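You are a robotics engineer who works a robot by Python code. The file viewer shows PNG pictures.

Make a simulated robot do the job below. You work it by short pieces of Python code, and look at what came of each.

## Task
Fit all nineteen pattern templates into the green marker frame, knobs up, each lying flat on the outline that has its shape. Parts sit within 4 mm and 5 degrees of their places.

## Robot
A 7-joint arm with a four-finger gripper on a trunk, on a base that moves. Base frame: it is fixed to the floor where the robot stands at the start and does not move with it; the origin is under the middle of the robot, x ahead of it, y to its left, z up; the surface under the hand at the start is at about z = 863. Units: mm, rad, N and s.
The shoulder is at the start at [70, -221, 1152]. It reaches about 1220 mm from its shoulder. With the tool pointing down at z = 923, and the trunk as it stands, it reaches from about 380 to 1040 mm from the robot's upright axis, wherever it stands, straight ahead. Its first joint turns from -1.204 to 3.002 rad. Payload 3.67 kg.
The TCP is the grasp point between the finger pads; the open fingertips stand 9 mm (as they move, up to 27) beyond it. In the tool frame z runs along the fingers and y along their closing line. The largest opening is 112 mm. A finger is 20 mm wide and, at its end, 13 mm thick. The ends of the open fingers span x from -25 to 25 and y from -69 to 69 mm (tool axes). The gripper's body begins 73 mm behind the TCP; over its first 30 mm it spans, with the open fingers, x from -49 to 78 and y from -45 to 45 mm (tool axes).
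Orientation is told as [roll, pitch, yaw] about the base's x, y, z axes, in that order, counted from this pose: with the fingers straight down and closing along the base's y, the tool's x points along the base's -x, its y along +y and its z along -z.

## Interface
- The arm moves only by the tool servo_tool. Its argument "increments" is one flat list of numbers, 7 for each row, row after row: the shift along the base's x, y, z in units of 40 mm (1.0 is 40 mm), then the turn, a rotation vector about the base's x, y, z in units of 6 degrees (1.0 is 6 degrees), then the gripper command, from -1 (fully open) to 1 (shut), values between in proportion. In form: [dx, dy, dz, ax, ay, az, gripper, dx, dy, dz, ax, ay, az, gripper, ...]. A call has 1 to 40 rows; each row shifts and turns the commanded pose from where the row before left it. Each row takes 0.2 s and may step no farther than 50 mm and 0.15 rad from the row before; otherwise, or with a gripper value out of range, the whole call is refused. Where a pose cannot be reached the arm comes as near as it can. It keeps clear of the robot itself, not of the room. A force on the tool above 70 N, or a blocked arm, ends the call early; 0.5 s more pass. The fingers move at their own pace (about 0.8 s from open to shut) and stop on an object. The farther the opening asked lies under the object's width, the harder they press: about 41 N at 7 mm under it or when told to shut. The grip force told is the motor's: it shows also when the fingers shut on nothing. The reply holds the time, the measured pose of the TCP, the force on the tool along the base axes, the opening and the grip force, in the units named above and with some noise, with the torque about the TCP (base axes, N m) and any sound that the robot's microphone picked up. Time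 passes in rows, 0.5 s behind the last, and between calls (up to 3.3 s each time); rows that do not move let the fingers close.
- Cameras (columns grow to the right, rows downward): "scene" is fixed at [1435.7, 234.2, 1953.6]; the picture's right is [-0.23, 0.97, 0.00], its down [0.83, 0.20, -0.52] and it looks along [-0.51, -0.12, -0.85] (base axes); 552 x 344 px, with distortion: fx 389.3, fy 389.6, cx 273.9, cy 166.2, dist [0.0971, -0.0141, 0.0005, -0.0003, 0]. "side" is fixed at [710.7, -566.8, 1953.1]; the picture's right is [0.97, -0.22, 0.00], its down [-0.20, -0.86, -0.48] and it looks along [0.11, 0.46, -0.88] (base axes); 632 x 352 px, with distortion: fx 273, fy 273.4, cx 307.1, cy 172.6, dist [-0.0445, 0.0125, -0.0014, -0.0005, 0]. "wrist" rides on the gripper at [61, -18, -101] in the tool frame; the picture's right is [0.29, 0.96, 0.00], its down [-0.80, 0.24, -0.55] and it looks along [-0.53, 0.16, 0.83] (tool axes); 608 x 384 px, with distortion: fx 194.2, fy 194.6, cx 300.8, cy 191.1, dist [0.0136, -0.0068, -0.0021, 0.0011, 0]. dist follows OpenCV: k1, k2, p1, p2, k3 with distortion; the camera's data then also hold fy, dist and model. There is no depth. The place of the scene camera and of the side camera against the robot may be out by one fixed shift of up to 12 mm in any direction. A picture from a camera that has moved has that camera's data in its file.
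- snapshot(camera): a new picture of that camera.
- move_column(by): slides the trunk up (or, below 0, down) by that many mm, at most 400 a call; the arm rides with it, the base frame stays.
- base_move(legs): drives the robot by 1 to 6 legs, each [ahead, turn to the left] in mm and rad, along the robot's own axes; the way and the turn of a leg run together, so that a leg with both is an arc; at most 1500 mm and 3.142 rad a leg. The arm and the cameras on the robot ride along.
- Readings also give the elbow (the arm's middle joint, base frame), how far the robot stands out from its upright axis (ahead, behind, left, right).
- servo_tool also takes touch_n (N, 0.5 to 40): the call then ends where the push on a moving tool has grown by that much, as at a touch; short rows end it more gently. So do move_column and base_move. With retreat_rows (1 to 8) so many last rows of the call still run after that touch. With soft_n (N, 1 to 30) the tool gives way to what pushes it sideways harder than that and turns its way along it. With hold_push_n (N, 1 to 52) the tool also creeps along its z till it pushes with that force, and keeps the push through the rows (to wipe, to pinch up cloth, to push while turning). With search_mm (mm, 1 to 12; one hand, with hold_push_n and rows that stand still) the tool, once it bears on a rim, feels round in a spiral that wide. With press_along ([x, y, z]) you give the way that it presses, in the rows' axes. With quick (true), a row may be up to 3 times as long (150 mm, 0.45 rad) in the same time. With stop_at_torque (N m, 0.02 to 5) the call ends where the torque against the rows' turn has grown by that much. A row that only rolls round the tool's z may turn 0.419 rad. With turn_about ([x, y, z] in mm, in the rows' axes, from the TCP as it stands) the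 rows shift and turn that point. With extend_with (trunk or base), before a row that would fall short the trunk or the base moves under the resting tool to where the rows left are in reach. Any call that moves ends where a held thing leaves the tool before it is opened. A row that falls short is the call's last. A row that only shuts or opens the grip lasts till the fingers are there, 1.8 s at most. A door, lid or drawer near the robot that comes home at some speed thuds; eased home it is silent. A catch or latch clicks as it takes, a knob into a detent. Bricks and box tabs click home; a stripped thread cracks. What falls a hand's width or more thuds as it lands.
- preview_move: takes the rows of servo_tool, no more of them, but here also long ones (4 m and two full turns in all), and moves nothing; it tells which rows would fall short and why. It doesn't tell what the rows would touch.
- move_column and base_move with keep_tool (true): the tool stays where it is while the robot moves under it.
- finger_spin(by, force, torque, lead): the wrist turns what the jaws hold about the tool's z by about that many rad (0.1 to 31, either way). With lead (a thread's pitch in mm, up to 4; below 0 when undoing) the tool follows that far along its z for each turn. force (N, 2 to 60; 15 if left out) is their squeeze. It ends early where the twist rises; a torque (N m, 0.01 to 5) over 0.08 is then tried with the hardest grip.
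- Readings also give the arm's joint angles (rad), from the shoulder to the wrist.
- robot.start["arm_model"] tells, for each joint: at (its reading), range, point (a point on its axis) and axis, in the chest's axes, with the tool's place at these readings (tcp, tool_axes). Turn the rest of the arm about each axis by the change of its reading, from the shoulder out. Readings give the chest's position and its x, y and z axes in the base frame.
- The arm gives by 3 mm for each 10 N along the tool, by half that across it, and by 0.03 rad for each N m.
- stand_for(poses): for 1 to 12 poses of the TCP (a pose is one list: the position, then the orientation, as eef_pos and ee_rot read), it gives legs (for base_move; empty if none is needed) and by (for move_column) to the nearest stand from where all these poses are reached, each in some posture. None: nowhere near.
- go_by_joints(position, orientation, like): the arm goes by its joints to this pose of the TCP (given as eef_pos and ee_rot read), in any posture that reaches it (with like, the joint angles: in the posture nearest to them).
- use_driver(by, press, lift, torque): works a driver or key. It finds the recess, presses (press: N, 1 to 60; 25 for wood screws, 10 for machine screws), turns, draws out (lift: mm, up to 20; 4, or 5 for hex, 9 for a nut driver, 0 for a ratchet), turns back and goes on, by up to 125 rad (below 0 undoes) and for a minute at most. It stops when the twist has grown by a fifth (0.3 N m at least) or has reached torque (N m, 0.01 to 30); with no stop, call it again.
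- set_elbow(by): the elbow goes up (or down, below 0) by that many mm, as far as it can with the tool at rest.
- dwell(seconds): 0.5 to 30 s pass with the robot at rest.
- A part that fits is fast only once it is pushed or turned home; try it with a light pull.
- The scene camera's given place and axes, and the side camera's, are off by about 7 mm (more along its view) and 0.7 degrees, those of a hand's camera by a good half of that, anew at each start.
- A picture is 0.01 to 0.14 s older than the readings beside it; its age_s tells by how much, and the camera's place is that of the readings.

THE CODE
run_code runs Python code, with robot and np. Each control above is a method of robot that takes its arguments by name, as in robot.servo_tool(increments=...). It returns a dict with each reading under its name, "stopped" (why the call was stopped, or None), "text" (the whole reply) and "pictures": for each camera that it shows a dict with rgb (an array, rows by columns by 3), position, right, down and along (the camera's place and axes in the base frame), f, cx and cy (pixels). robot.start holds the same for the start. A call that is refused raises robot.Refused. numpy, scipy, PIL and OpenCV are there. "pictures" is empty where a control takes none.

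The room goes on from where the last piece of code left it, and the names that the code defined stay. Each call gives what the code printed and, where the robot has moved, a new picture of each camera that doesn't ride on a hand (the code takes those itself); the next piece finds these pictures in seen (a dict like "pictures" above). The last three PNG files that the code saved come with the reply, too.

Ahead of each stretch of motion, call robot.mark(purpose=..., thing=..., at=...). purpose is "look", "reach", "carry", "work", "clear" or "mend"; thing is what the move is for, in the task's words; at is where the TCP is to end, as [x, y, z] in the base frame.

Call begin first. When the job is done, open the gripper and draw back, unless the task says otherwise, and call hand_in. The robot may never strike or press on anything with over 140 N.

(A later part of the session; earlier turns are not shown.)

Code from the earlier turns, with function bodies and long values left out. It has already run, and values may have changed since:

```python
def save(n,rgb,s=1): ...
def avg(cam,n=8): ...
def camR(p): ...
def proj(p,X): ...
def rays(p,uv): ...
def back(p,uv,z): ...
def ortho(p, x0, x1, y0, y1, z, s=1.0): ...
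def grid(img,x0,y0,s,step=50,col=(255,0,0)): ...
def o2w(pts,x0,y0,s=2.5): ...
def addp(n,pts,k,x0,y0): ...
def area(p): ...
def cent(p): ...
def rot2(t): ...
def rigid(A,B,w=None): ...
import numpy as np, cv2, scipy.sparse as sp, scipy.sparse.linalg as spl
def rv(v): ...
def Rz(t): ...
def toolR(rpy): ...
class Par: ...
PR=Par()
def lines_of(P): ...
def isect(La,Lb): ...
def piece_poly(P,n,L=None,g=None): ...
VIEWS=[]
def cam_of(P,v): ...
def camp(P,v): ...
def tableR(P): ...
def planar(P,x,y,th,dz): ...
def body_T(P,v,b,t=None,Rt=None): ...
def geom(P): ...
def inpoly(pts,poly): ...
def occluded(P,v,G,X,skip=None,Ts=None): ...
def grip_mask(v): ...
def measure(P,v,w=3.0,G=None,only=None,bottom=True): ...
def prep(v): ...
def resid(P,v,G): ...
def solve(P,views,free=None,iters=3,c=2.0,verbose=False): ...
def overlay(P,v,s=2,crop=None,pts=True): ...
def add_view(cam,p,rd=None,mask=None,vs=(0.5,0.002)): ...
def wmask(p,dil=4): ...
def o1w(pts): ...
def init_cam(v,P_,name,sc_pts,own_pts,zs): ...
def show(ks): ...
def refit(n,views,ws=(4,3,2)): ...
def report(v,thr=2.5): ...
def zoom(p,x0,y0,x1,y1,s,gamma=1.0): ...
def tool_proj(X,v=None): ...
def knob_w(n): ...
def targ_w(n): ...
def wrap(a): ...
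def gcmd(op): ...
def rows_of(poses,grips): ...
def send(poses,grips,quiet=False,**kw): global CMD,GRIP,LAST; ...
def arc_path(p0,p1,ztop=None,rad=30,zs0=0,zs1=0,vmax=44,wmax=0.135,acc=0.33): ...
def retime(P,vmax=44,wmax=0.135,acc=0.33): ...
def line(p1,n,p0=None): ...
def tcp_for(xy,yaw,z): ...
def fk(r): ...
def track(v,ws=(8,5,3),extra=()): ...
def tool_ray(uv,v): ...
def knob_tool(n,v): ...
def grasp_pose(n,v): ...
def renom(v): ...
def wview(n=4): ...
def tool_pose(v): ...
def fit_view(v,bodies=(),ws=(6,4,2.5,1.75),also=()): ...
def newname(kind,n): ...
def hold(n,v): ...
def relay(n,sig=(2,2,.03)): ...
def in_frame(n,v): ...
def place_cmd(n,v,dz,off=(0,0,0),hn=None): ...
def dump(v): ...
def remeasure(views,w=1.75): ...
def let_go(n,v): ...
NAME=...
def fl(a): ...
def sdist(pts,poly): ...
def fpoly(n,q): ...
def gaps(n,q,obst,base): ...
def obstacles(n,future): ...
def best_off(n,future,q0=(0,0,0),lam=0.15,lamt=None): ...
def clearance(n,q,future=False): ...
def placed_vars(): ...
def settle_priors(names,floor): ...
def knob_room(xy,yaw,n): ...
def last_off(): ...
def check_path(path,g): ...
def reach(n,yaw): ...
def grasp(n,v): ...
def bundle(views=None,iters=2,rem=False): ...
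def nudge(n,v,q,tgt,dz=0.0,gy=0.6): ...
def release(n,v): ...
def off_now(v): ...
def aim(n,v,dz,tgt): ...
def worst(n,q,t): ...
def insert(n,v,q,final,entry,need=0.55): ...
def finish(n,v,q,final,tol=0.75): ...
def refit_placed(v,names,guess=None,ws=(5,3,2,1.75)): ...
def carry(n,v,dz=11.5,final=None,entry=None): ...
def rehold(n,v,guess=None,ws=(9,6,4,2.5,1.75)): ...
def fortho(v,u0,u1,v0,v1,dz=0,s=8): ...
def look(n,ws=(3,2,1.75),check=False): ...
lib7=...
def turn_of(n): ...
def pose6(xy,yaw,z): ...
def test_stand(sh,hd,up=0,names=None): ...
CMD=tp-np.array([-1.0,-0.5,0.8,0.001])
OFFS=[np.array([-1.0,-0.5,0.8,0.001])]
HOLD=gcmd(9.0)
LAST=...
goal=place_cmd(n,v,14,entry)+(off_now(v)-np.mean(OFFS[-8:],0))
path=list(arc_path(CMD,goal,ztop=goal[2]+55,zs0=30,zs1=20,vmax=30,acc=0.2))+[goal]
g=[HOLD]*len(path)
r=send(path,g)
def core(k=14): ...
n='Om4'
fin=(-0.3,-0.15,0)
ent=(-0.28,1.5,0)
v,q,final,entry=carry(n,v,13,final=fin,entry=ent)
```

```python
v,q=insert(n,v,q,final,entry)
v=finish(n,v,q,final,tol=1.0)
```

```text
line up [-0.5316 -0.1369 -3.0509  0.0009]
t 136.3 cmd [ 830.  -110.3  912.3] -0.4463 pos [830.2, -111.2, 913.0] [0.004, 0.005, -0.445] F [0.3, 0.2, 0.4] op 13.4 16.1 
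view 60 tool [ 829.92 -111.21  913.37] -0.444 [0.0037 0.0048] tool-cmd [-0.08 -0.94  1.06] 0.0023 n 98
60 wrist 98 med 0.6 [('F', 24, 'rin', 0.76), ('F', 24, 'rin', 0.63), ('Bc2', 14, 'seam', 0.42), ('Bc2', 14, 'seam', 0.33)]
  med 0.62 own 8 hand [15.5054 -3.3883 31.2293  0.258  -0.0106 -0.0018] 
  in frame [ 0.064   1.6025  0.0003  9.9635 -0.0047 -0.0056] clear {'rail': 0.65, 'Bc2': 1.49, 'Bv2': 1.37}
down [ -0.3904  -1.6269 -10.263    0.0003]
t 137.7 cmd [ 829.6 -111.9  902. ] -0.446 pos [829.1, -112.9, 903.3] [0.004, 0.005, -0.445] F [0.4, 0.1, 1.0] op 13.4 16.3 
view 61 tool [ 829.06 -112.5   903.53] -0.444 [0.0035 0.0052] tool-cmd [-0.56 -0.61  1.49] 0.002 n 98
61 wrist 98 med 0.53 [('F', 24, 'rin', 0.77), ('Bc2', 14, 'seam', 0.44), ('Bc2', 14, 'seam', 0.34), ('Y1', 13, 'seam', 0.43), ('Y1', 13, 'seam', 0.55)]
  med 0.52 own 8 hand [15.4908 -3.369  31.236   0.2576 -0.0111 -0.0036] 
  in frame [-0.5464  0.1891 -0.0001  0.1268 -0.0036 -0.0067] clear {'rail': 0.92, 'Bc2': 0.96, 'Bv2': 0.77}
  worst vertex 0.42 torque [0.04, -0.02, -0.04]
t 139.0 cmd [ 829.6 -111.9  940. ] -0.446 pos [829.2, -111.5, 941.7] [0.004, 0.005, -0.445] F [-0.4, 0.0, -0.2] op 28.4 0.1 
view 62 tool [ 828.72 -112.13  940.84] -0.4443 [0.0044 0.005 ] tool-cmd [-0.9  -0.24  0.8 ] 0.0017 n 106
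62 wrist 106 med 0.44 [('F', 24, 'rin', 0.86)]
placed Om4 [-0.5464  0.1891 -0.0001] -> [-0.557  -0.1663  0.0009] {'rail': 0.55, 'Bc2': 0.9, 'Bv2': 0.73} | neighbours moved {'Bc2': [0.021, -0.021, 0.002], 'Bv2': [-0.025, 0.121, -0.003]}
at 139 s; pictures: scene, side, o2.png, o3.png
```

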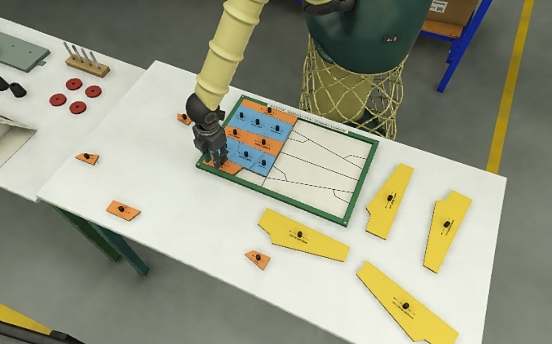

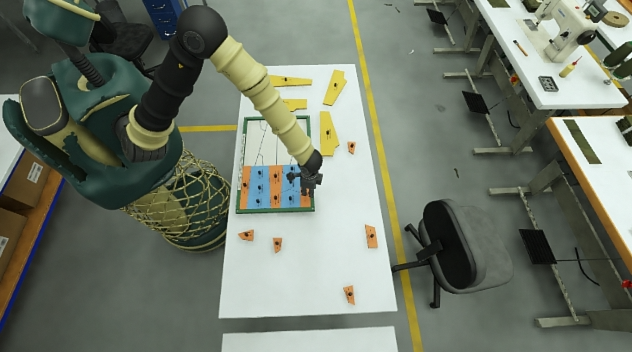

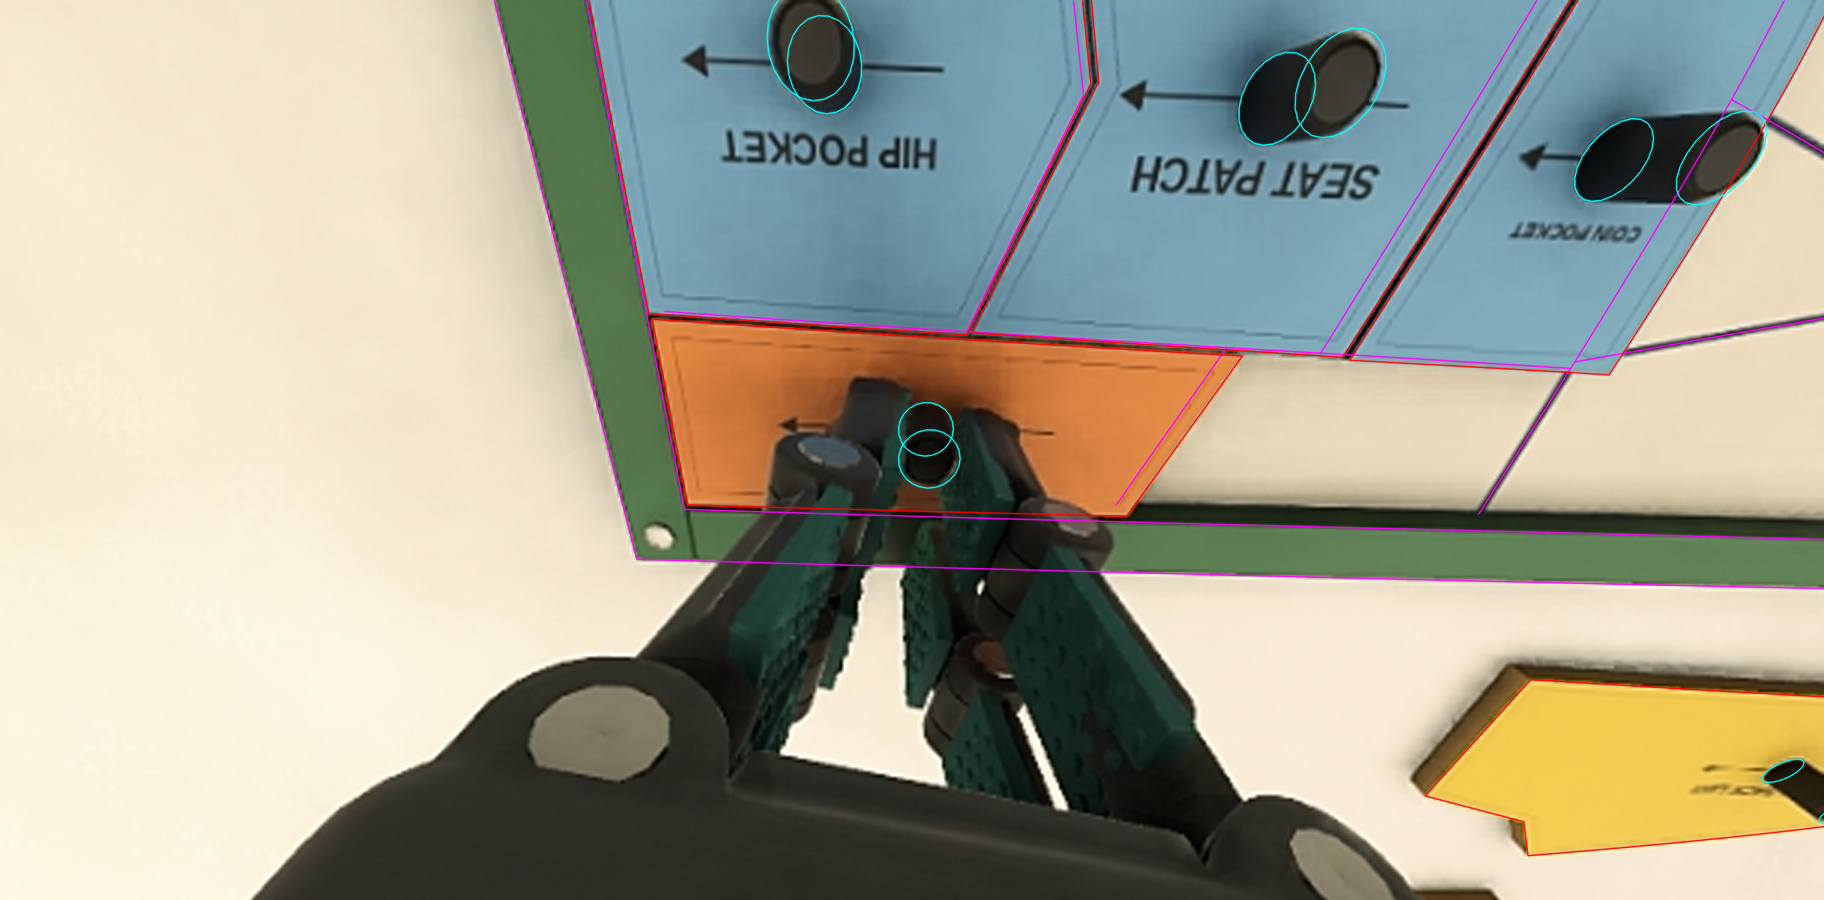

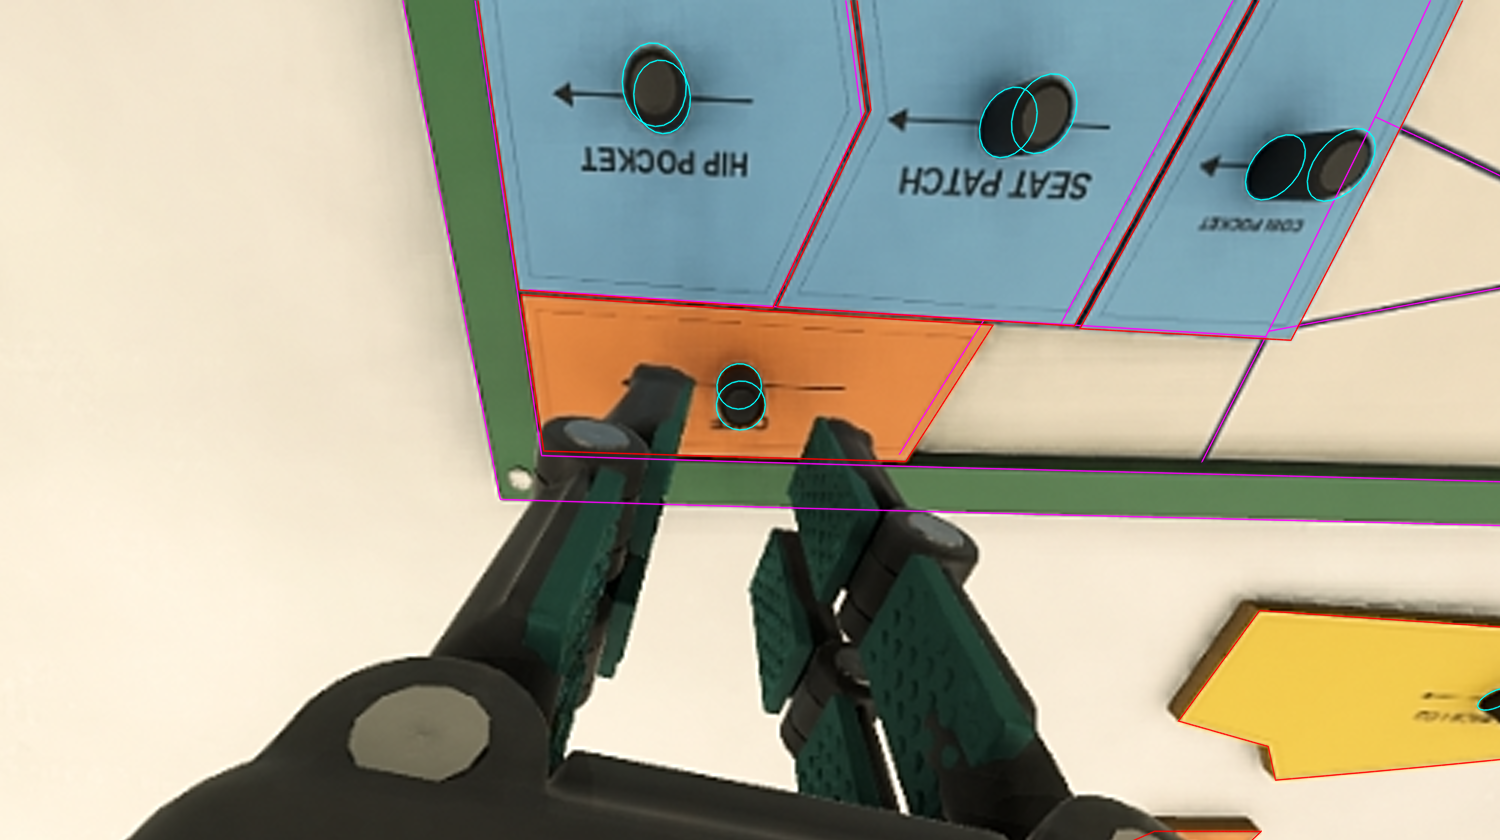

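```python
bundle(core())
n='Y4'
fin=(-0.2,-0.25,0); ent=(1.9,-0.28,0); print(clearance(n,fin),clearance(n,ent))
v=reach(n,np.radians(-28)); print(LAST['chest axes'][1][2],LAST['chest axes'][0][2],LAST['joint angles'])
assert abs(LAST['chest axes'][1][2])<0.003 and abs(LAST['chest axes'][0][2])<0.003
v=grasp(n,v); v,q,final,entry=carry(n,v,14,final=fin,entry=ent); print(LAST['joint angles'])
```

```text
bundle 33 0.447 8 s {'z0': 857.88, 'zq': 0.74, 'zs': 5.36, 'th': 8.15, 'hr': 13.89, 'wr': 15.26, 'hu': 150.73, 'hv': 240.79, 'g': 0.52, 'eb': 0.66, 'sl': 3.51} [-1.3157  0.7466 -0.1702  0.0076  0.0054  0.0011] [722.1844  96.3803  -0.1862]
{'rail': 0.58, 'Bv1': 2.52, 'Ol': 0.97} {'rail': 1.06, 'Bv1': 2.49, 'Ol': 0.94}
room pick (99, None)
t 143.3 cmd [1132.1  485.5  934.9] -0.4887 pos [1131.0, 484.7, 935.8] [0.007, 0.002, -0.49] F [0.2, -0.5, 0.5] op 28.4 0.2 
view 63 tool [1131.    485.19  935.46] -0.4921 [0.0067 0.0035] tool-cmd [-1.06 -0.28  0.56] -0.0034 n 28
63 wrist 28 med 0.37 []
med 0.37 own edges 9 rms px 0.07 max 0.22 moved [ 0.229 -0.213 -0.002] knob [14.3 -0.5 69.5]
0.0002 -0.0002 [1.923, -0.209, -0.476, 0.819, 0.564, -1.206, 0.691]
t 145.0 cmd [1131.9  484.1  897. ] -0.4887 pos [1132.9, 483.7, 897.5] [0.007, 0.002, -0.49] F [-0.4, 1.0, 0.3] op 13.2 18.0 
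view 64 tool [1131.73  483.7   897.62] -0.4906 [0.0068 0.0035] tool-cmd [-0.19 -0.38  0.64] -0.0019 n 22
64 wrist 22 med 0.33 []
shift in grasp [-0.343  0.073  0.002] knob [16.1  0.6 31.7]
final [-0.2  -0.25  0.  ] {'rail': 0.58, 'Bv1': 2.52, 'Os3': 1.04, 'Ol': 0.97, 'Os4': 1.12, 'Y2': 1.04} entry [ 1.9  -0.28  0.  ] {'rail': 1.06, 'Bv1': 2.49, 'Ol': 0.94} room (99, None)
t 148.8 cmd [649.6 223.1 916.5] -0.1811 pos [649.5, 223.2, 916.3] [0.0, -0.002, -0.183] F [-0.6, 0.3, -1.3] op 13.2 18.1 
  in-hand change [-0.03  -0.049 -0.041 -0.     0.001 -0.001] +- [0.037 0.24  0.037 0.001 0.002 0.002]
view 65 tool [648.44 223.19 916.84] -0.1831 [-0.0001 -0.0006] tool-cmd [-1.17  0.11  0.33] -0.0021 n 132
65 wrist 132 med 0.71 [('F', 31, 'rout', -0.84), ('F', 31, 'rout', -0.84), ('Bc2', 3, 'top', -0.48), ('Bc2', 4, 'top', -0.53), ('Bc2', 10, 'seam', 0.28), ('Bv2', 1, 'top', -0.52), ('Y2', 13, 'seam', 0.79), ('Y2', 13, 'seam', 0.82)]
  med 0.71 own 9 hand [18.6484  2.728  31.6607 -0.0068 -0.006  -0.0041] 
  in frame [ 1.5097  0.5957 -0.0038 13.0713  0.0047 -0.0059] clear {'rail': 0.06, 'Bv1': 3.3, 'Ol': 1.81}
[2.67, -0.037, -0.101, 2.466, 0.363, -0.222, 0.155]
at 149 s; pictures: scene, side, o1.png, o2.png
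```

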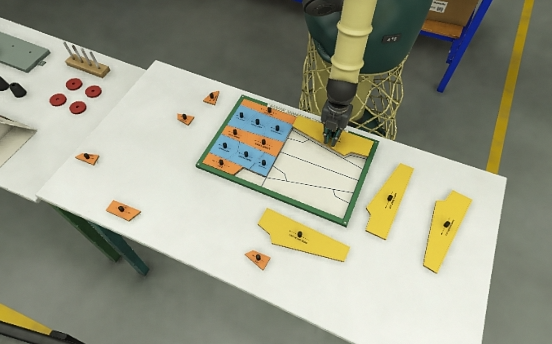

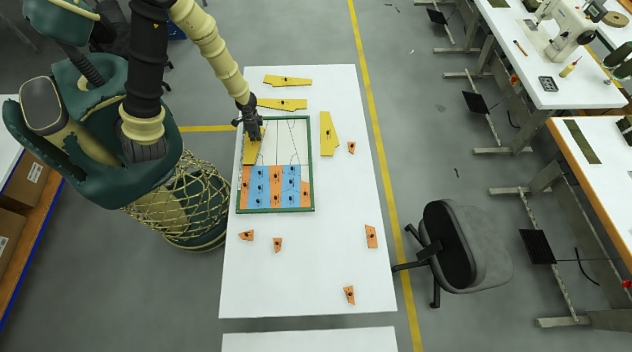

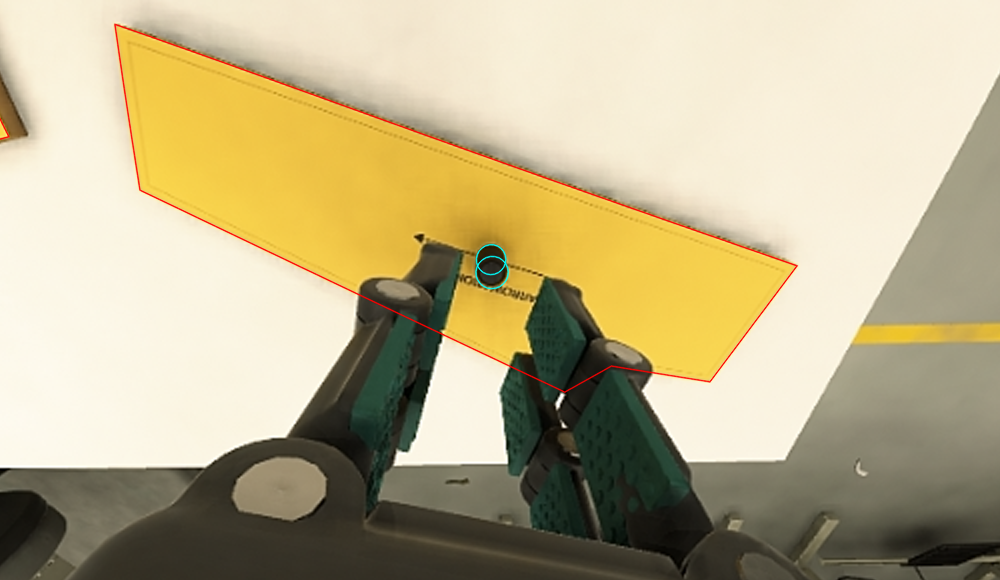

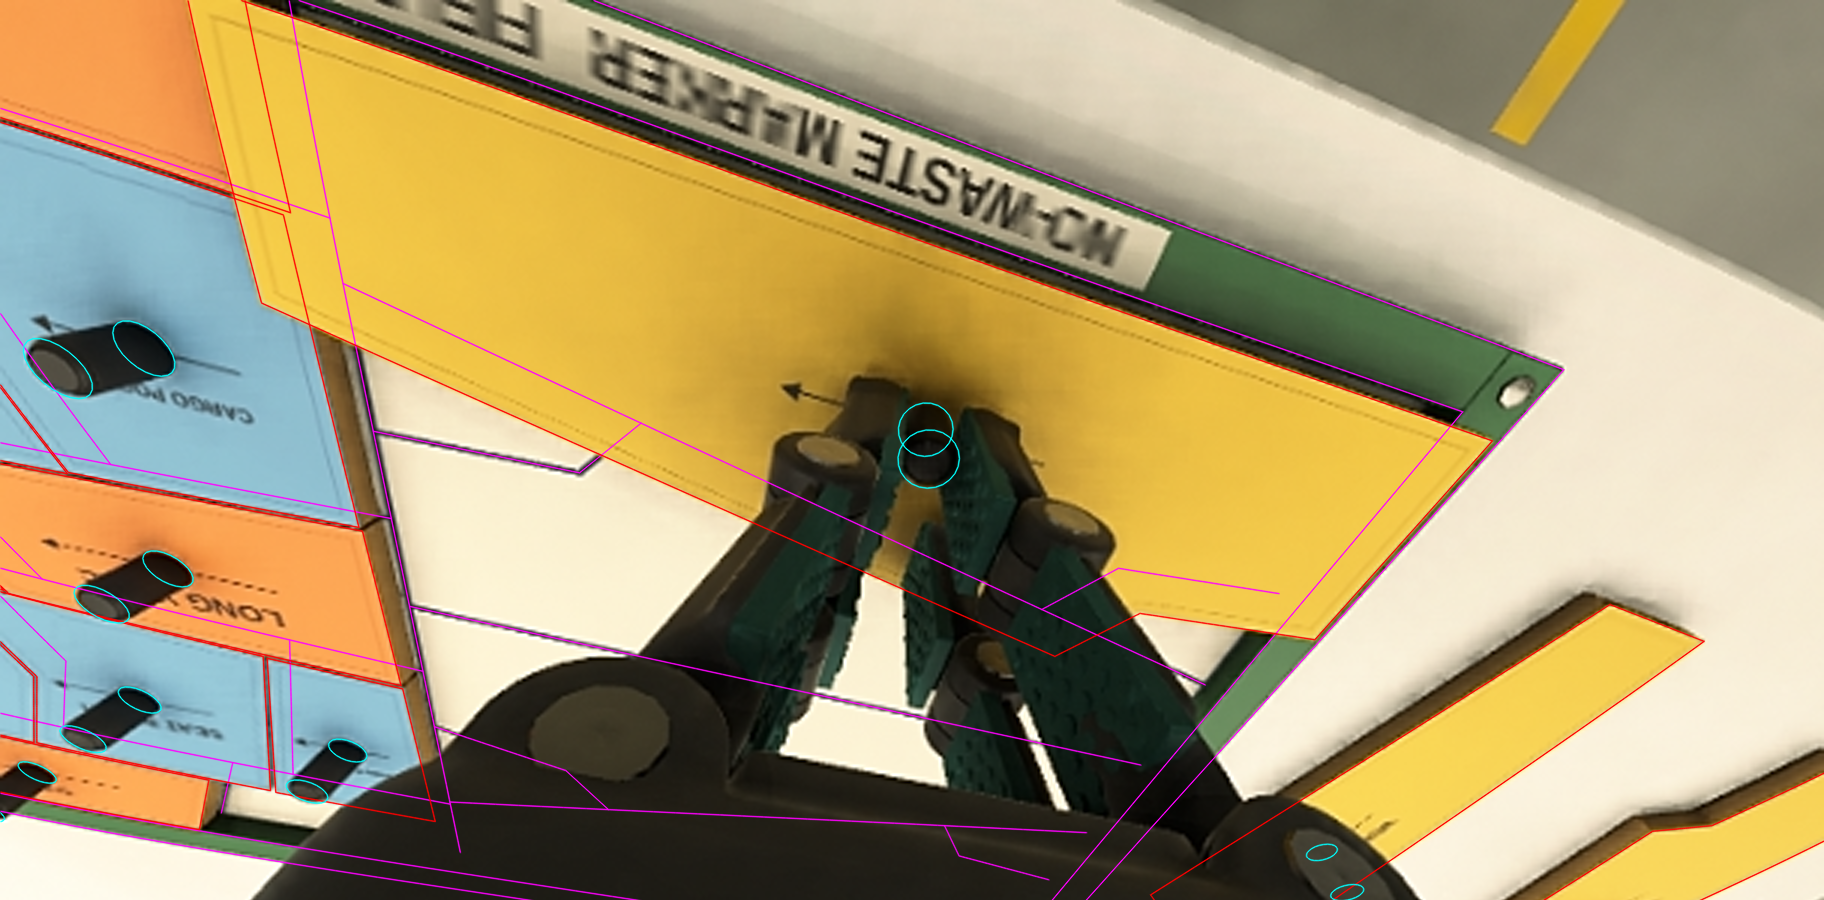

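```python
v,q=insert(n,v,q,final,entry)
v=finish(n,v,q,final,tol=1.1)
```

```text
line up [ 0.1128 -0.4494 -2.8712  0.0021]
t 149.4 cmd [649.7 222.6 913.6] -0.179 pos [650.5, 222.3, 914.3] [0.0, 0.0, -0.183] F [0.3, 1.0, -1.4] op 13.2 18.0 
view 66 tool [649.56 221.66 913.84] -0.1836 [ 0.0004 -0.0006] tool-cmd [-0.16 -0.97  0.2 ] -0.0046 n 126
66 wrist 126 med 0.76 [('F', 31, 'rout', -0.95), ('F', 31, 'rout', -0.98), ('Bc2', 3, 'top', -0.53), ('Bc2', 12, 'seam', 0.38), ('Bv2', 1, 'top', -0.76), ('Bq2', 11, 'seam', 0.31), ('Bq2', 11, 'seam', 0.37), ('Y2', 13, 'seam', 0.68), ('Y2', 13, 'seam', 0.8), ('Om4', 9, 'seam', 0.37), ('Y4', 14, 'seam', -0.28)]
  med 0.76 own 9 hand [18.6518  2.7066 31.6553 -0.0068 -0.0058 -0.0043] 
  in frame [ 2.8865 -0.7016 -0.0042 10.0809  0.0047 -0.0053] clear {'rail': 1.34, 'Bv1': 1.99, 'Ol': 0.51}
line up [-0.6935  0.6842 -0.0002  0.0014]
t 150.0 cmd [649.  223.3 913.6] -0.1775 pos [648.6, 222.2, 914.6] [0.001, -0.002, -0.174] F [-0.2, 0.3, -1.1] op 13.2 17.4 
view 67 tool [649.03 222.8  914.87] -0.1742 [ 0.0007 -0.0008] tool-cmd [ 0.   -0.51  1.24] 0.0033 n 122
67 wrist 122 med 0.66 [('F', 31, 'rout', -0.89), ('F', 31, 'rout', -0.93), ('Bc2', 3, 'top', -0.47), ('Bc2', 10, 'seam', 0.37), ('Bc2', 10, 'seam', 0.86), ('Bv2', 1, 'top', -0.53), ('Bv2', 1, 'top', -0.5), ('Y2', 13, 'seam', 0.71), ('Y2', 13, 'seam', 0.77)]
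  med 0.64 own 9 hand [18.6531  2.6947 31.6543 -0.0068 -0.0057 -0.0044] 
  in frame [ 2.1383  0.1447  0.0052 11.1098  0.0051 -0.0049] clear {'rail': 0.48, 'Bv1': 2.95, 'Ol': 1.28}
line up [-0.2252 -0.3628 -0.9098 -0.0031]
t 150.6 cmd [648.8 223.  912.7] -0.1807 pos [648.5, 222.6, 913.8] [0.001, -0.002, -0.174] F [-1.2, -0.2, -0.8] op 13.2 17.8 
view 68 tool [648.45 222.2  914.06] -0.1746 [ 0.0009 -0.0009] tool-cmd [-0.35 -0.75  1.33] 0.0061 n 124
68 wrist 124 med 0.72 [('F', 31, 'rout', -0.95), ('F', 31, 'rout', -0.96), ('Bc2', 10, 'seam', 0.48), ('Bc2', 10, 'seam', 0.91), ('Bc2', 12, 'seam', 0.29), ('Bv2', 1, 'top', -0.68), ('Bv2', 1, 'top', -0.57), ('Y2', 13, 'seam', 0.69), ('Y2', 13, 'seam', 0.8), ('Om4', 9, 'seam', 0.33), ('Y4', 14, 'seam', -0.28)]
  med 0.71 own 9 hand [18.6556  2.6882 31.6508 -0.0067 -0.0056 -0.0044] 
  in frame [ 1.6808 -0.5407  0.0048 10.2999  0.0053 -0.0046] clear {'rail': 1.18, 'Bv1': 2.27, 'Ol': 0.61}
down [ -1.8465   0.5148 -10.6001  -0.0019]
t 152.0 cmd [647.  223.5 902.1] -0.1826 pos [646.2, 222.3, 903.6] [0.001, -0.002, -0.185] F [0.2, -0.4, -0.8] op 13.2 18.4 
view 69 tool [646.52 222.45 903.58] -0.1825 [ 0.0008 -0.0007] tool-cmd [-0.44 -1.02  1.46] 0.0001 n 118
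69 wrist 118 med 0.83 [('F', 31, 'rout', -0.85), ('F', 31, 'rout', -0.89), ('Bc2', 3, 'top', -0.53), ('Ol', 1, 'top', 0.58), ('Ol', 9, 'seam', 0.73), ('Ol', 9, 'seam', 0.67), ('Y2', 13, 'seam', 0.9), ('Y2', 13, 'seam', 0.96), ('Om4', 9, 'seam', 0.63), ('Om4', 9, 'seam', 0.63), ('Y4', 3, 'top', 0.56), ('Y4', 3, 'top', 0.87), ('Y4', 5, 'top', -1.05), ('Y4', 5, 'top', -0.87), ('Y4', 12, 'seam', -0.34), ('Y4', 15, 'seam', 0.6), ('Y4', 15, 'seam', 0.75), ('Y4', 17, 'seam', -1.07), ('Y4', 17, 'seam', -1.05)]
  med 0.6 own 9 hand [18.6607  2.5395 31.6443 -0.0065 -0.0041 -0.004 ] 
  in frame [-0.2557 -0.6574 -0.0029 -0.167   0.0046 -0.0031] clear {'rail': 0.11, 'Bv1': 2.07, 'Ol': 0.55}
  worst vertex 0.65 torque [0.0, -0.01, -0.02]
t 153.2 cmd [647.  223.5 940.1] -0.1826 pos [647.2, 222.6, 940.0] [0.001, -0.002, -0.185] F [0.0, 0.0, 0.1] op 28.5 0.0 
view 70 tool [646.8  222.54 941.09] -0.183 [ 0.0011 -0.0006] tool-cmd [-0.15 -0.93  0.96] -0.0004 n 162
70 wrist 162 med 0.63 [('F', 26, 'rin', -0.68), ('F', 27, 'rin', -0.47), ('F', 31, 'rout', -0.74), ('F', 31, 'rout', -0.75), ('Bc1', 12, 'seam', 0.29), ('Bc1', 13, 'seam', -0.35), ('Bc2', 2, 'top', -0.54), ('Bc2', 10, 'seam', 0.35), ('Bc2', 10, 'seam', 0.39), ('Bv2', 1, 'top', -0.51), ('Bv2', 1, 'top', -0.69), ('Bv2', 2, 'top', -0.62), ('Bv2', 2, 'top', -0.64), ('Bq2', 2, 'top', -0.49), ('Ol', 1, 'top', 0.47), ('Y2', 13, 'seam', 0.52), ('Y2', 13, 'seam', 0.5), ('Y4', 14, 'seam', -0.28)]
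placed Y4 [-0.2557 -0.6574 -0.0029] -> [-0.3298 -0.2151 -0.0023] {'rail': 0.11, 'Bv1': 2.58, 'Ol': 1.07} | neighbours moved {'Bv1': [0.051, -0.049, 0.0], 'Ol': [-0.033, -0.072, 0.0]}
at 153 s; pictures: scene, side, o2.png, o3.png
```

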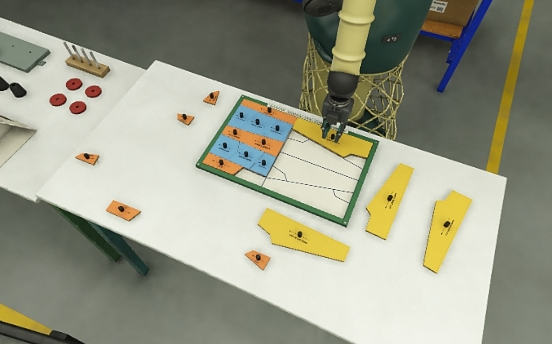

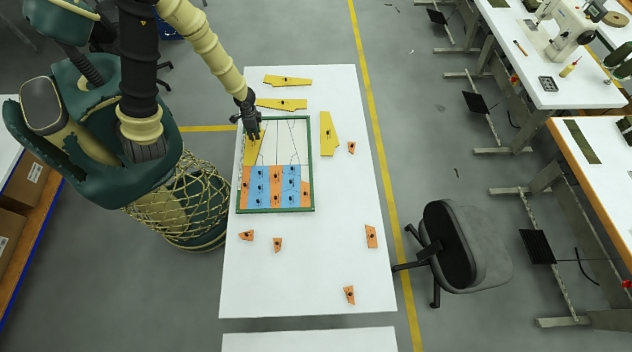

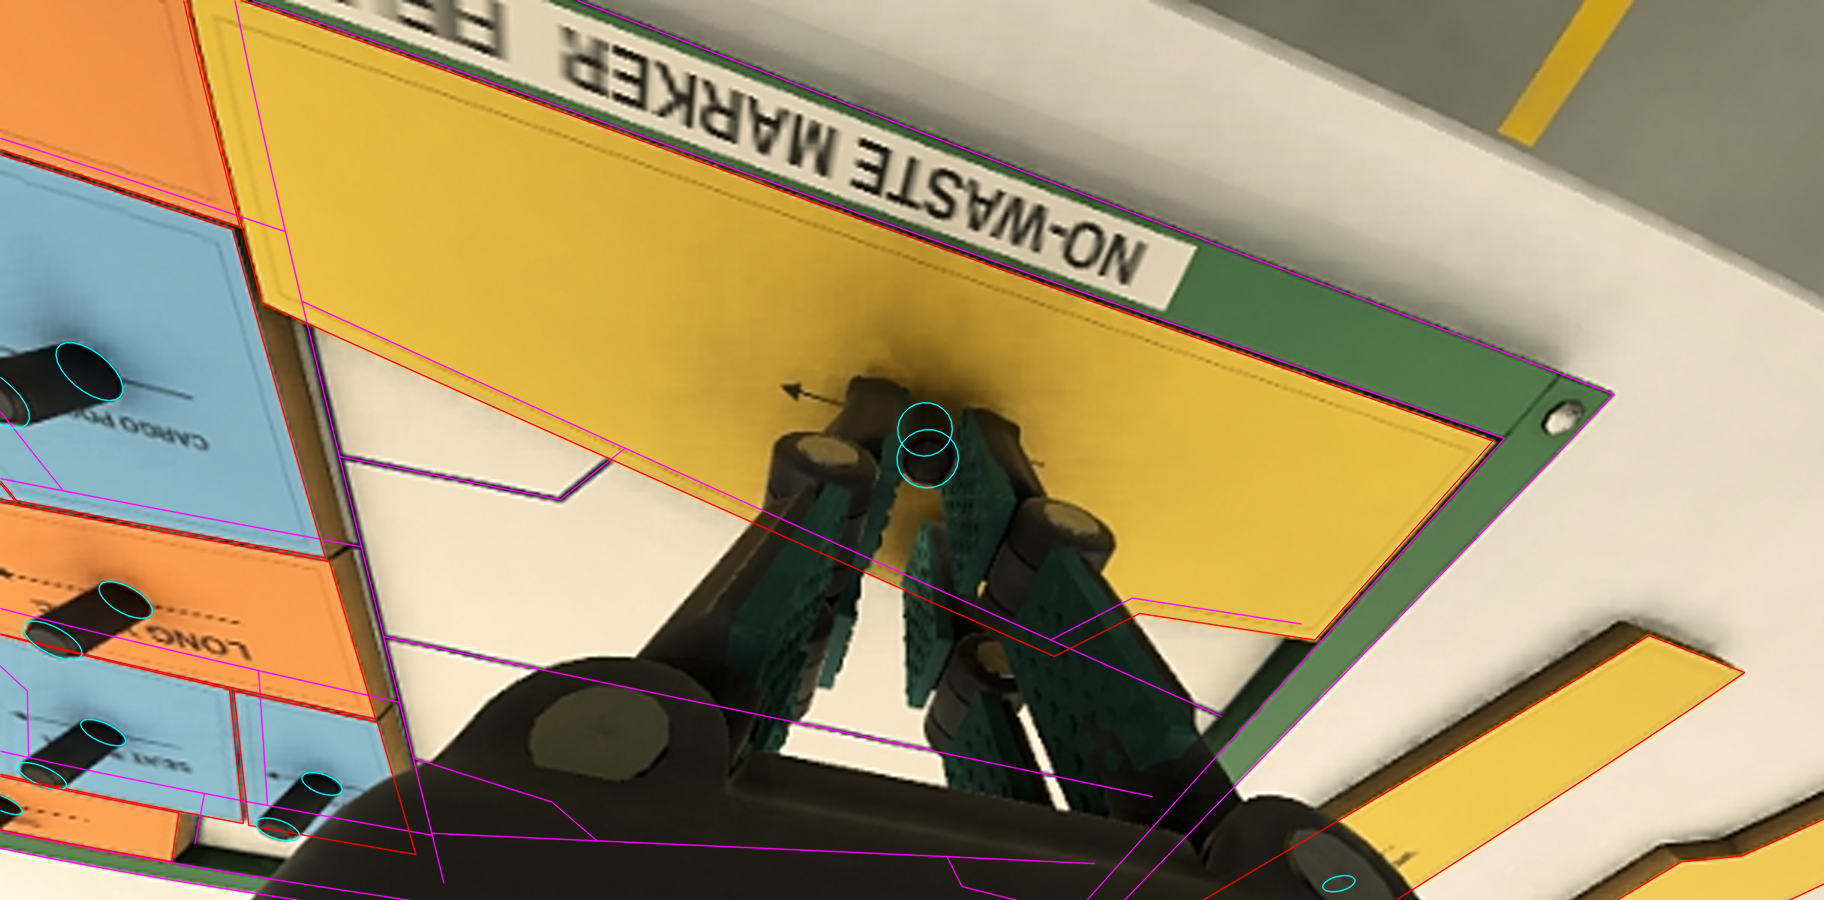

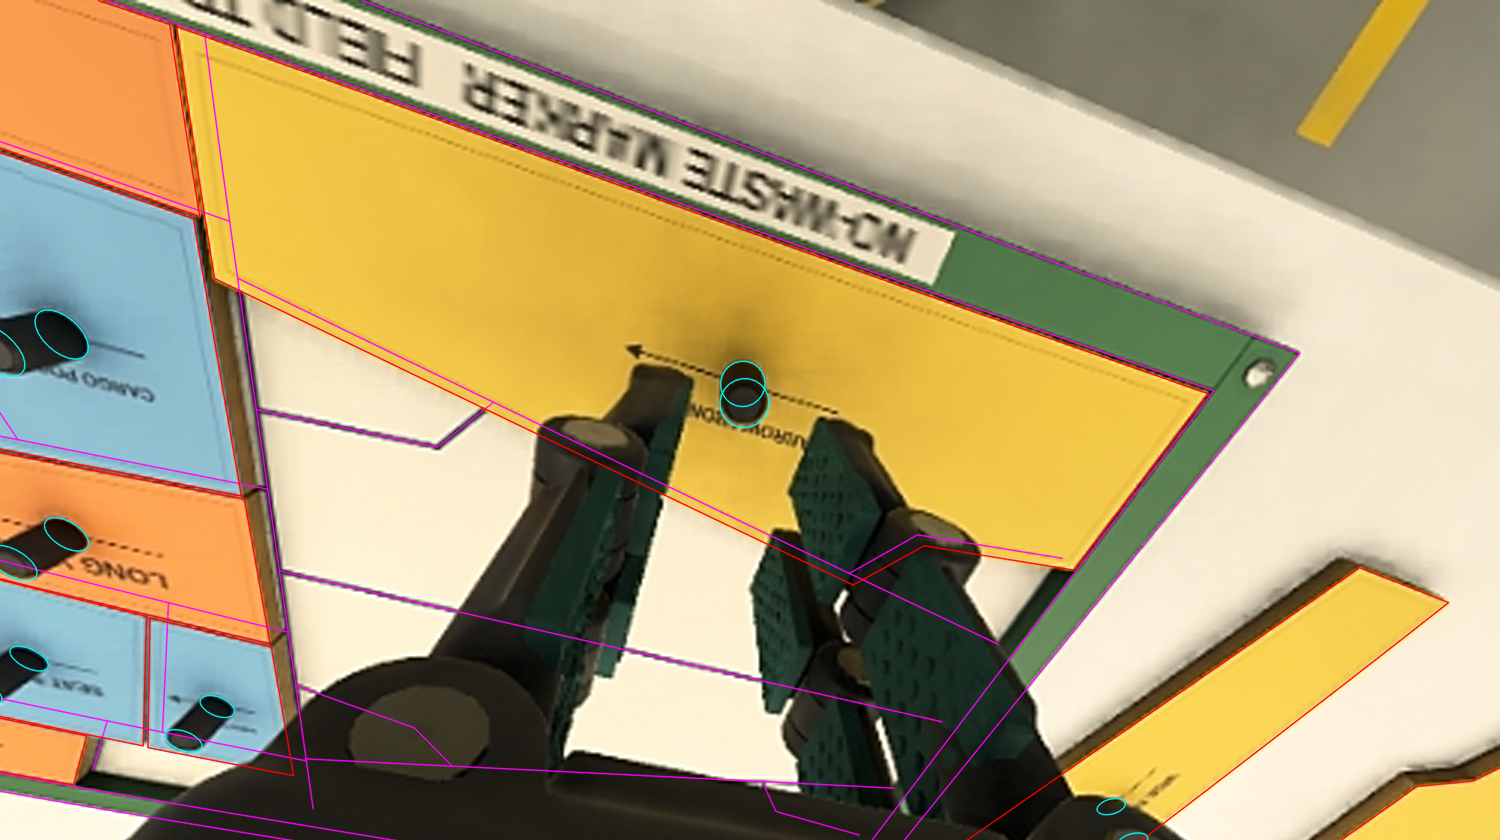

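```python
bundle(core())
lib7=lib7.replace("need=0.55","need=0.4"); exec(lib7)
n='Os4'
fin=best_off(n,True)+[-0.25,0,0]; ent=best_off(n,False,fin,lam=0.12,lamt=1.5); print(fin,clearance(n,fin),ent,clearance(n,ent))
v=reach(n,np.radians(-15)); print(LAST['chest axes'][1][2],LAST['chest axes'][0][2],LAST['joint angles'])
assert abs(LAST['chest axes'][1][2])<0.003 and abs(LAST['chest axes'][0][2])<0.003
v=grasp(n,v); v,q,final,entry=carry(n,v,13,final=fin,entry=ent); print(LAST['joint angles'])
```

```text
bundle 37 0.475 11 s {'z0': 857.91, 'zq': 0.69, 'zs': 5.39, 'th': 8.19, 'hr': 13.93, 'wr': 15.16, 'hu': 150.76, 'hv': 240.83, 'g': 0.52, 'eb': 0.71, 'sl': 3.5} [-1.3169  0.7204 -0.1943  0.0076  0.0055  0.0014] [722.2642  96.3544  -0.1865]
[-0.29707718 -0.1485592  -0.0007269 ] {'rail': 0.97, 'Y4': 0.69} [ 1.08466005 -0.60090193  0.00057193] {'rail': 1.42, 'Y4': 1.42}
room pick (99, None)
t 156.4 cmd [1101.2   87.9  934.8] -0.2618 pos [1100.8, 87.7, 936.8] [0.005, 0.005, -0.263] F [0.6, 1.8, -0.7] op 28.5 0.1 
view 71 tool [1100.74   87.71  935.58] -0.2616 [0.004  0.0053] tool-cmd [-0.48 -0.22  0.8 ] 0.0002 n 22
71 wrist 22 med 0.27 []
med 0.27 own edges 7 rms px 0.09 max 0.16 moved [-0.013 -0.246  0.002] knob [13.9 -1.  69.5]
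0.0004 -0.0001 [2.217, 0.227, -0.391, 1.323, 0.237, -0.904, 0.101]
t 158.6 cmd [1101.6   85.9  896.9] -0.2618 pos [1103.3, 85.5, 897.9] [0.0, 0.003, -0.261] F [0.1, 0.2, 0.9] op 13.2 15.7 
view 72 tool [1101.44   85.76  897.69] -0.2609 [-0.0018  0.0027] tool-cmd [-0.12 -0.12  0.84] 0.0009 n 24
72 wrist 24 med 0.39 [('Os4', 1, 'top', 0.47)]
shift in grasp [-0.087 -0.763  0.002] knob [15.3  0.2 31.6]
final [-0.2971 -0.1486 -0.0007] {'rail': 0.97, 'Y2': 1.14, 'Y4': 0.69} entry [ 1.0847 -0.6009  0.0006] {'rail': 1.42, 'Y4': 1.42} room (73.4, 'Y4')
t 162.0 cmd [713.2 314.1 915.7] -0.1777 pos [713.3, 313.1, 918.4] [0.003, 0.006, -0.182] F [-1.2, -0.4, -0.6] op 13.2 16.0 
  in-hand change [ 0.025  0.062  0.023 -0.002  0.003 -0.014] +- [0.078 0.102 0.178 0.006 0.02  0.023]
view 73 tool [712.97 313.94 917.69] -0.1804 [0.0015 0.004 ] tool-cmd [-0.24 -0.12  1.99] -0.0027 n 88
73 wrist 88 med 0.61 [('F', 12, 'line', 0.31), ('F', 30, 'rout', 0.63), ('Y2', 12, 'seam', 0.3), ('Y2', 13, 'seam', -0.42), ('Y2', 13, 'seam', -0.44), ('Y4', 13, 'seam', -0.27), ('Y4', 13, 'seam', -0.68), ('Y4', 15, 'seam', -0.3)]
  med 0.6 own 7 hand [17.8739  2.4734 31.6002 -0.0105  0.0021 -0.0035] 
  in frame [ 1.1148  0.4335 -0.0045 14.0181 -0.0007  0.0036] clear {'rail': 0.32, 'Y4': 2.14}
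[2.601, -0.157, -0.028, 2.253, 0.426, -0.379, 0.241]
at 162 s; pictures: scene, side, o1.png, o2.png
```

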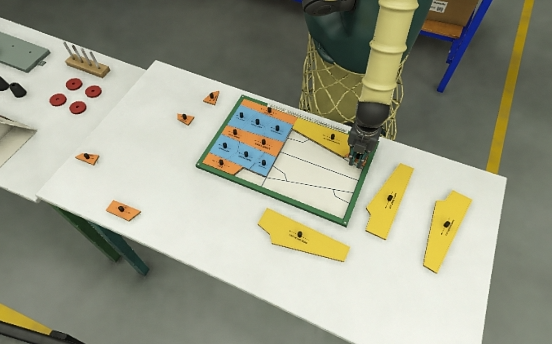

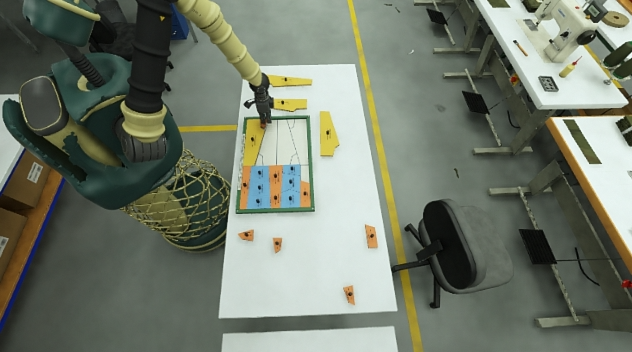

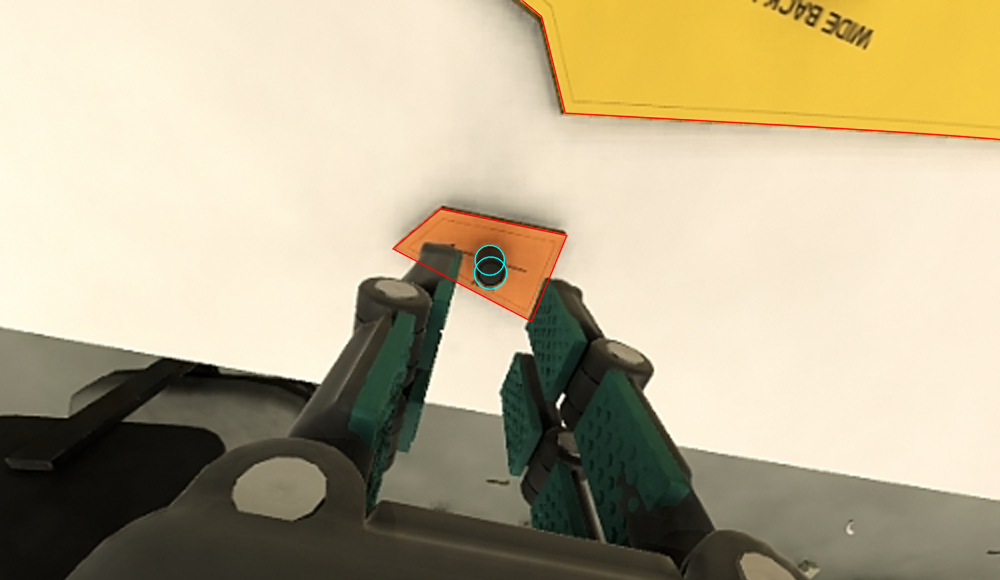

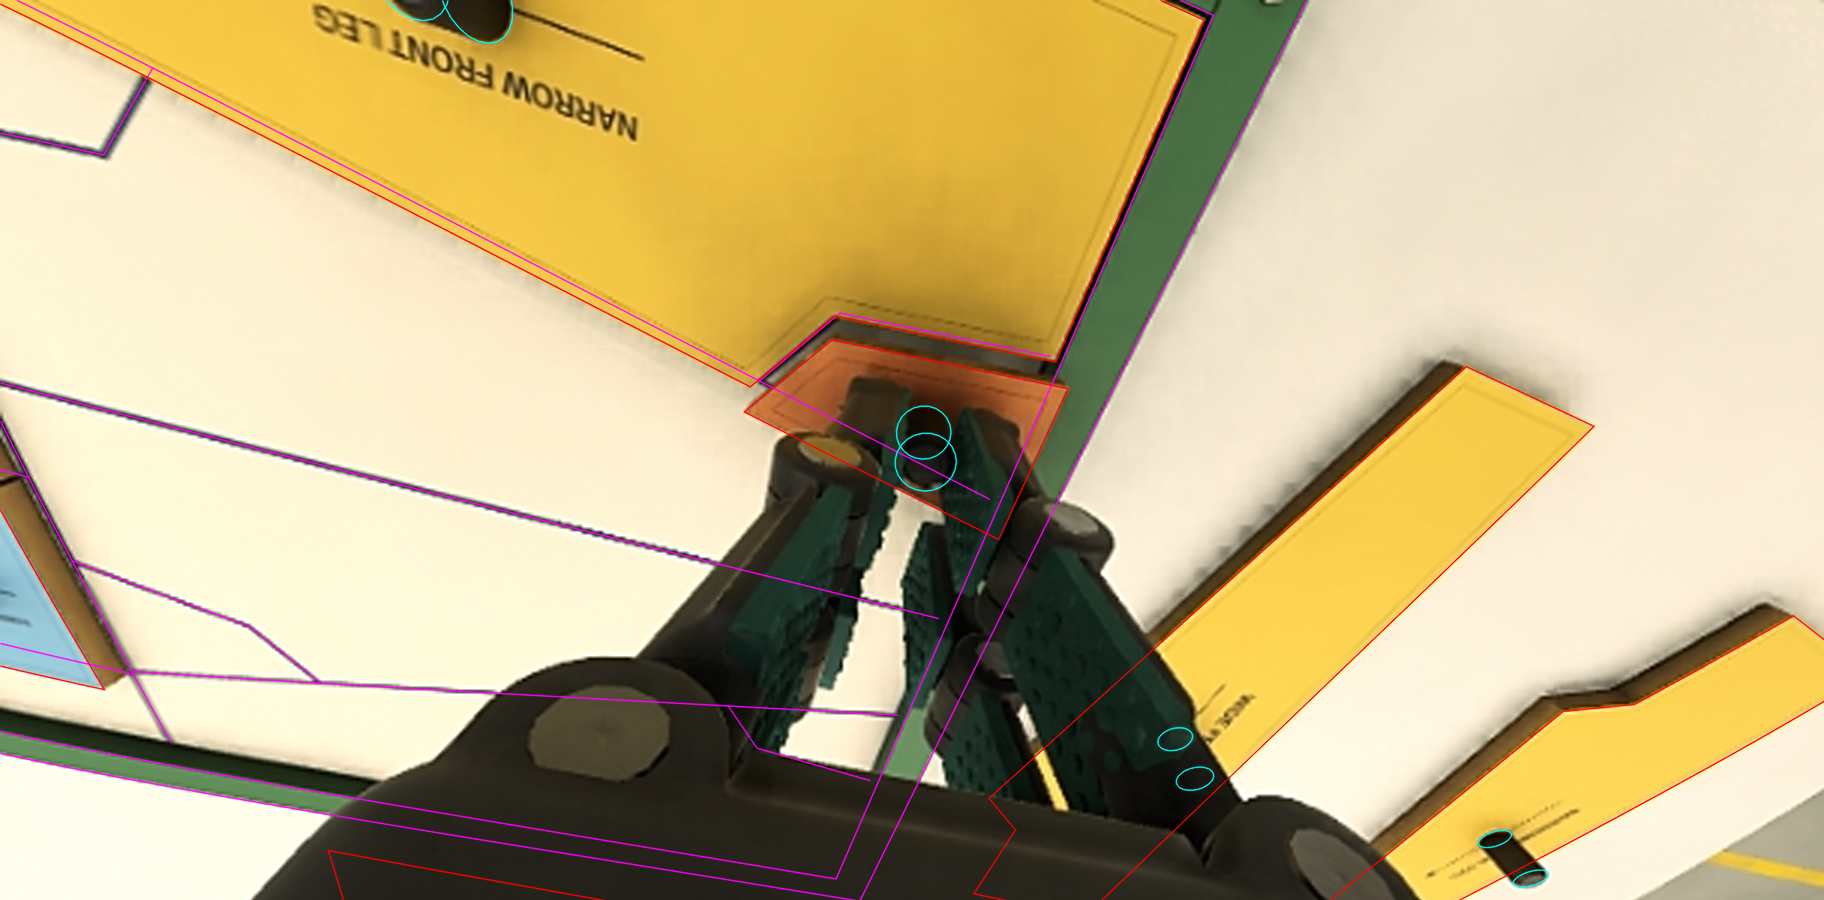

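```python
lib7=lib7.replace("if c>=need: break","if c>=need or (min(clearance(n,entry).values(),default=5)>=1.3 and worst(n,q,entry)<2.2 and q[3]>11.5): break").replace("a=CMD+(e-CMD)*0.8; a[2]=min(z0-1,g[2]+9.7)","a=CMD+(e-CMD)*0.9; a[2]=min(z0-1,g[2]+10.2)").replace("b=CMD+(e-CMD)*0.8","b=CMD+(e-CMD)*0.9")
exec(lib7)
v,q=insert(n,v,q,final,entry)
v=finish(n,v,q,final,tol=1.0)
```

```text
down [ -1.433   -0.0814 -14.3182   0.0019]
t 163.3 cmd [711.8 314.  901.4] -0.1758 pos [711.6, 313.6, 904.0] [0.004, 0.006, -0.172] F [-0.2, -0.2, 3.4] op 13.2 15.7 
view 74 tool [711.7  313.64 904.02] -0.1717 [0.0021 0.0052] tool-cmd [-0.08 -0.34  2.64] 0.0041 n 86
74 wrist 86 med 0.57 [('F', 12, 'line', 0.31), ('F', 30, 'rout', 0.57), ('Y2', 13, 'seam', -0.51), ('Y2', 13, 'seam', -0.51), ('Y4', 13, 'seam', -0.4), ('Y4', 13, 'seam', -0.76), ('Y4', 14, 'seam', -0.3), ('Y4', 15, 'seam', -0.33), ('Y4', 15, 'seam', -0.27)]
  med 0.55 own 7 hand [17.8486  2.4734 31.6223 -0.0103  0.0021 -0.0035] 
  in frame [-0.1201 -0.2393  0.0045  0.3522 -0.0019  0.0042] clear {'rail': 0.96, 'Y4': 0.72}
  worst vertex 0.4 torque [0.0, 0.09, 0.0]
t 164.6 cmd [711.8 314.  939.4] -0.1758 pos [711.3, 312.0, 939.9] [0.004, 0.006, -0.172] F [0.3, -0.4, 0.6] op 28.2 0.0 
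view 75 tool [711.35 312.77 940.55] -0.1707 [0.0031 0.0045] tool-cmd [-0.42 -1.21  1.17] 0.0051 n 108
75 wrist 108 med 0.5 [('F', 12, 'line', 0.35), ('Y2', 13, 'seam', -0.29), ('Y4', 13, 'seam', -0.29)]
placed Os4 [-0.1201 -0.2393  0.0045] -> [-0.0714 -0.3589  0.0027] {'rail': 1.13, 'Y4': 0.98} | neighbours moved {'Y4': [-0.073, -0.452, 0.0]}
at 165 s; pictures: scene, side, o2.png, o3.png
```

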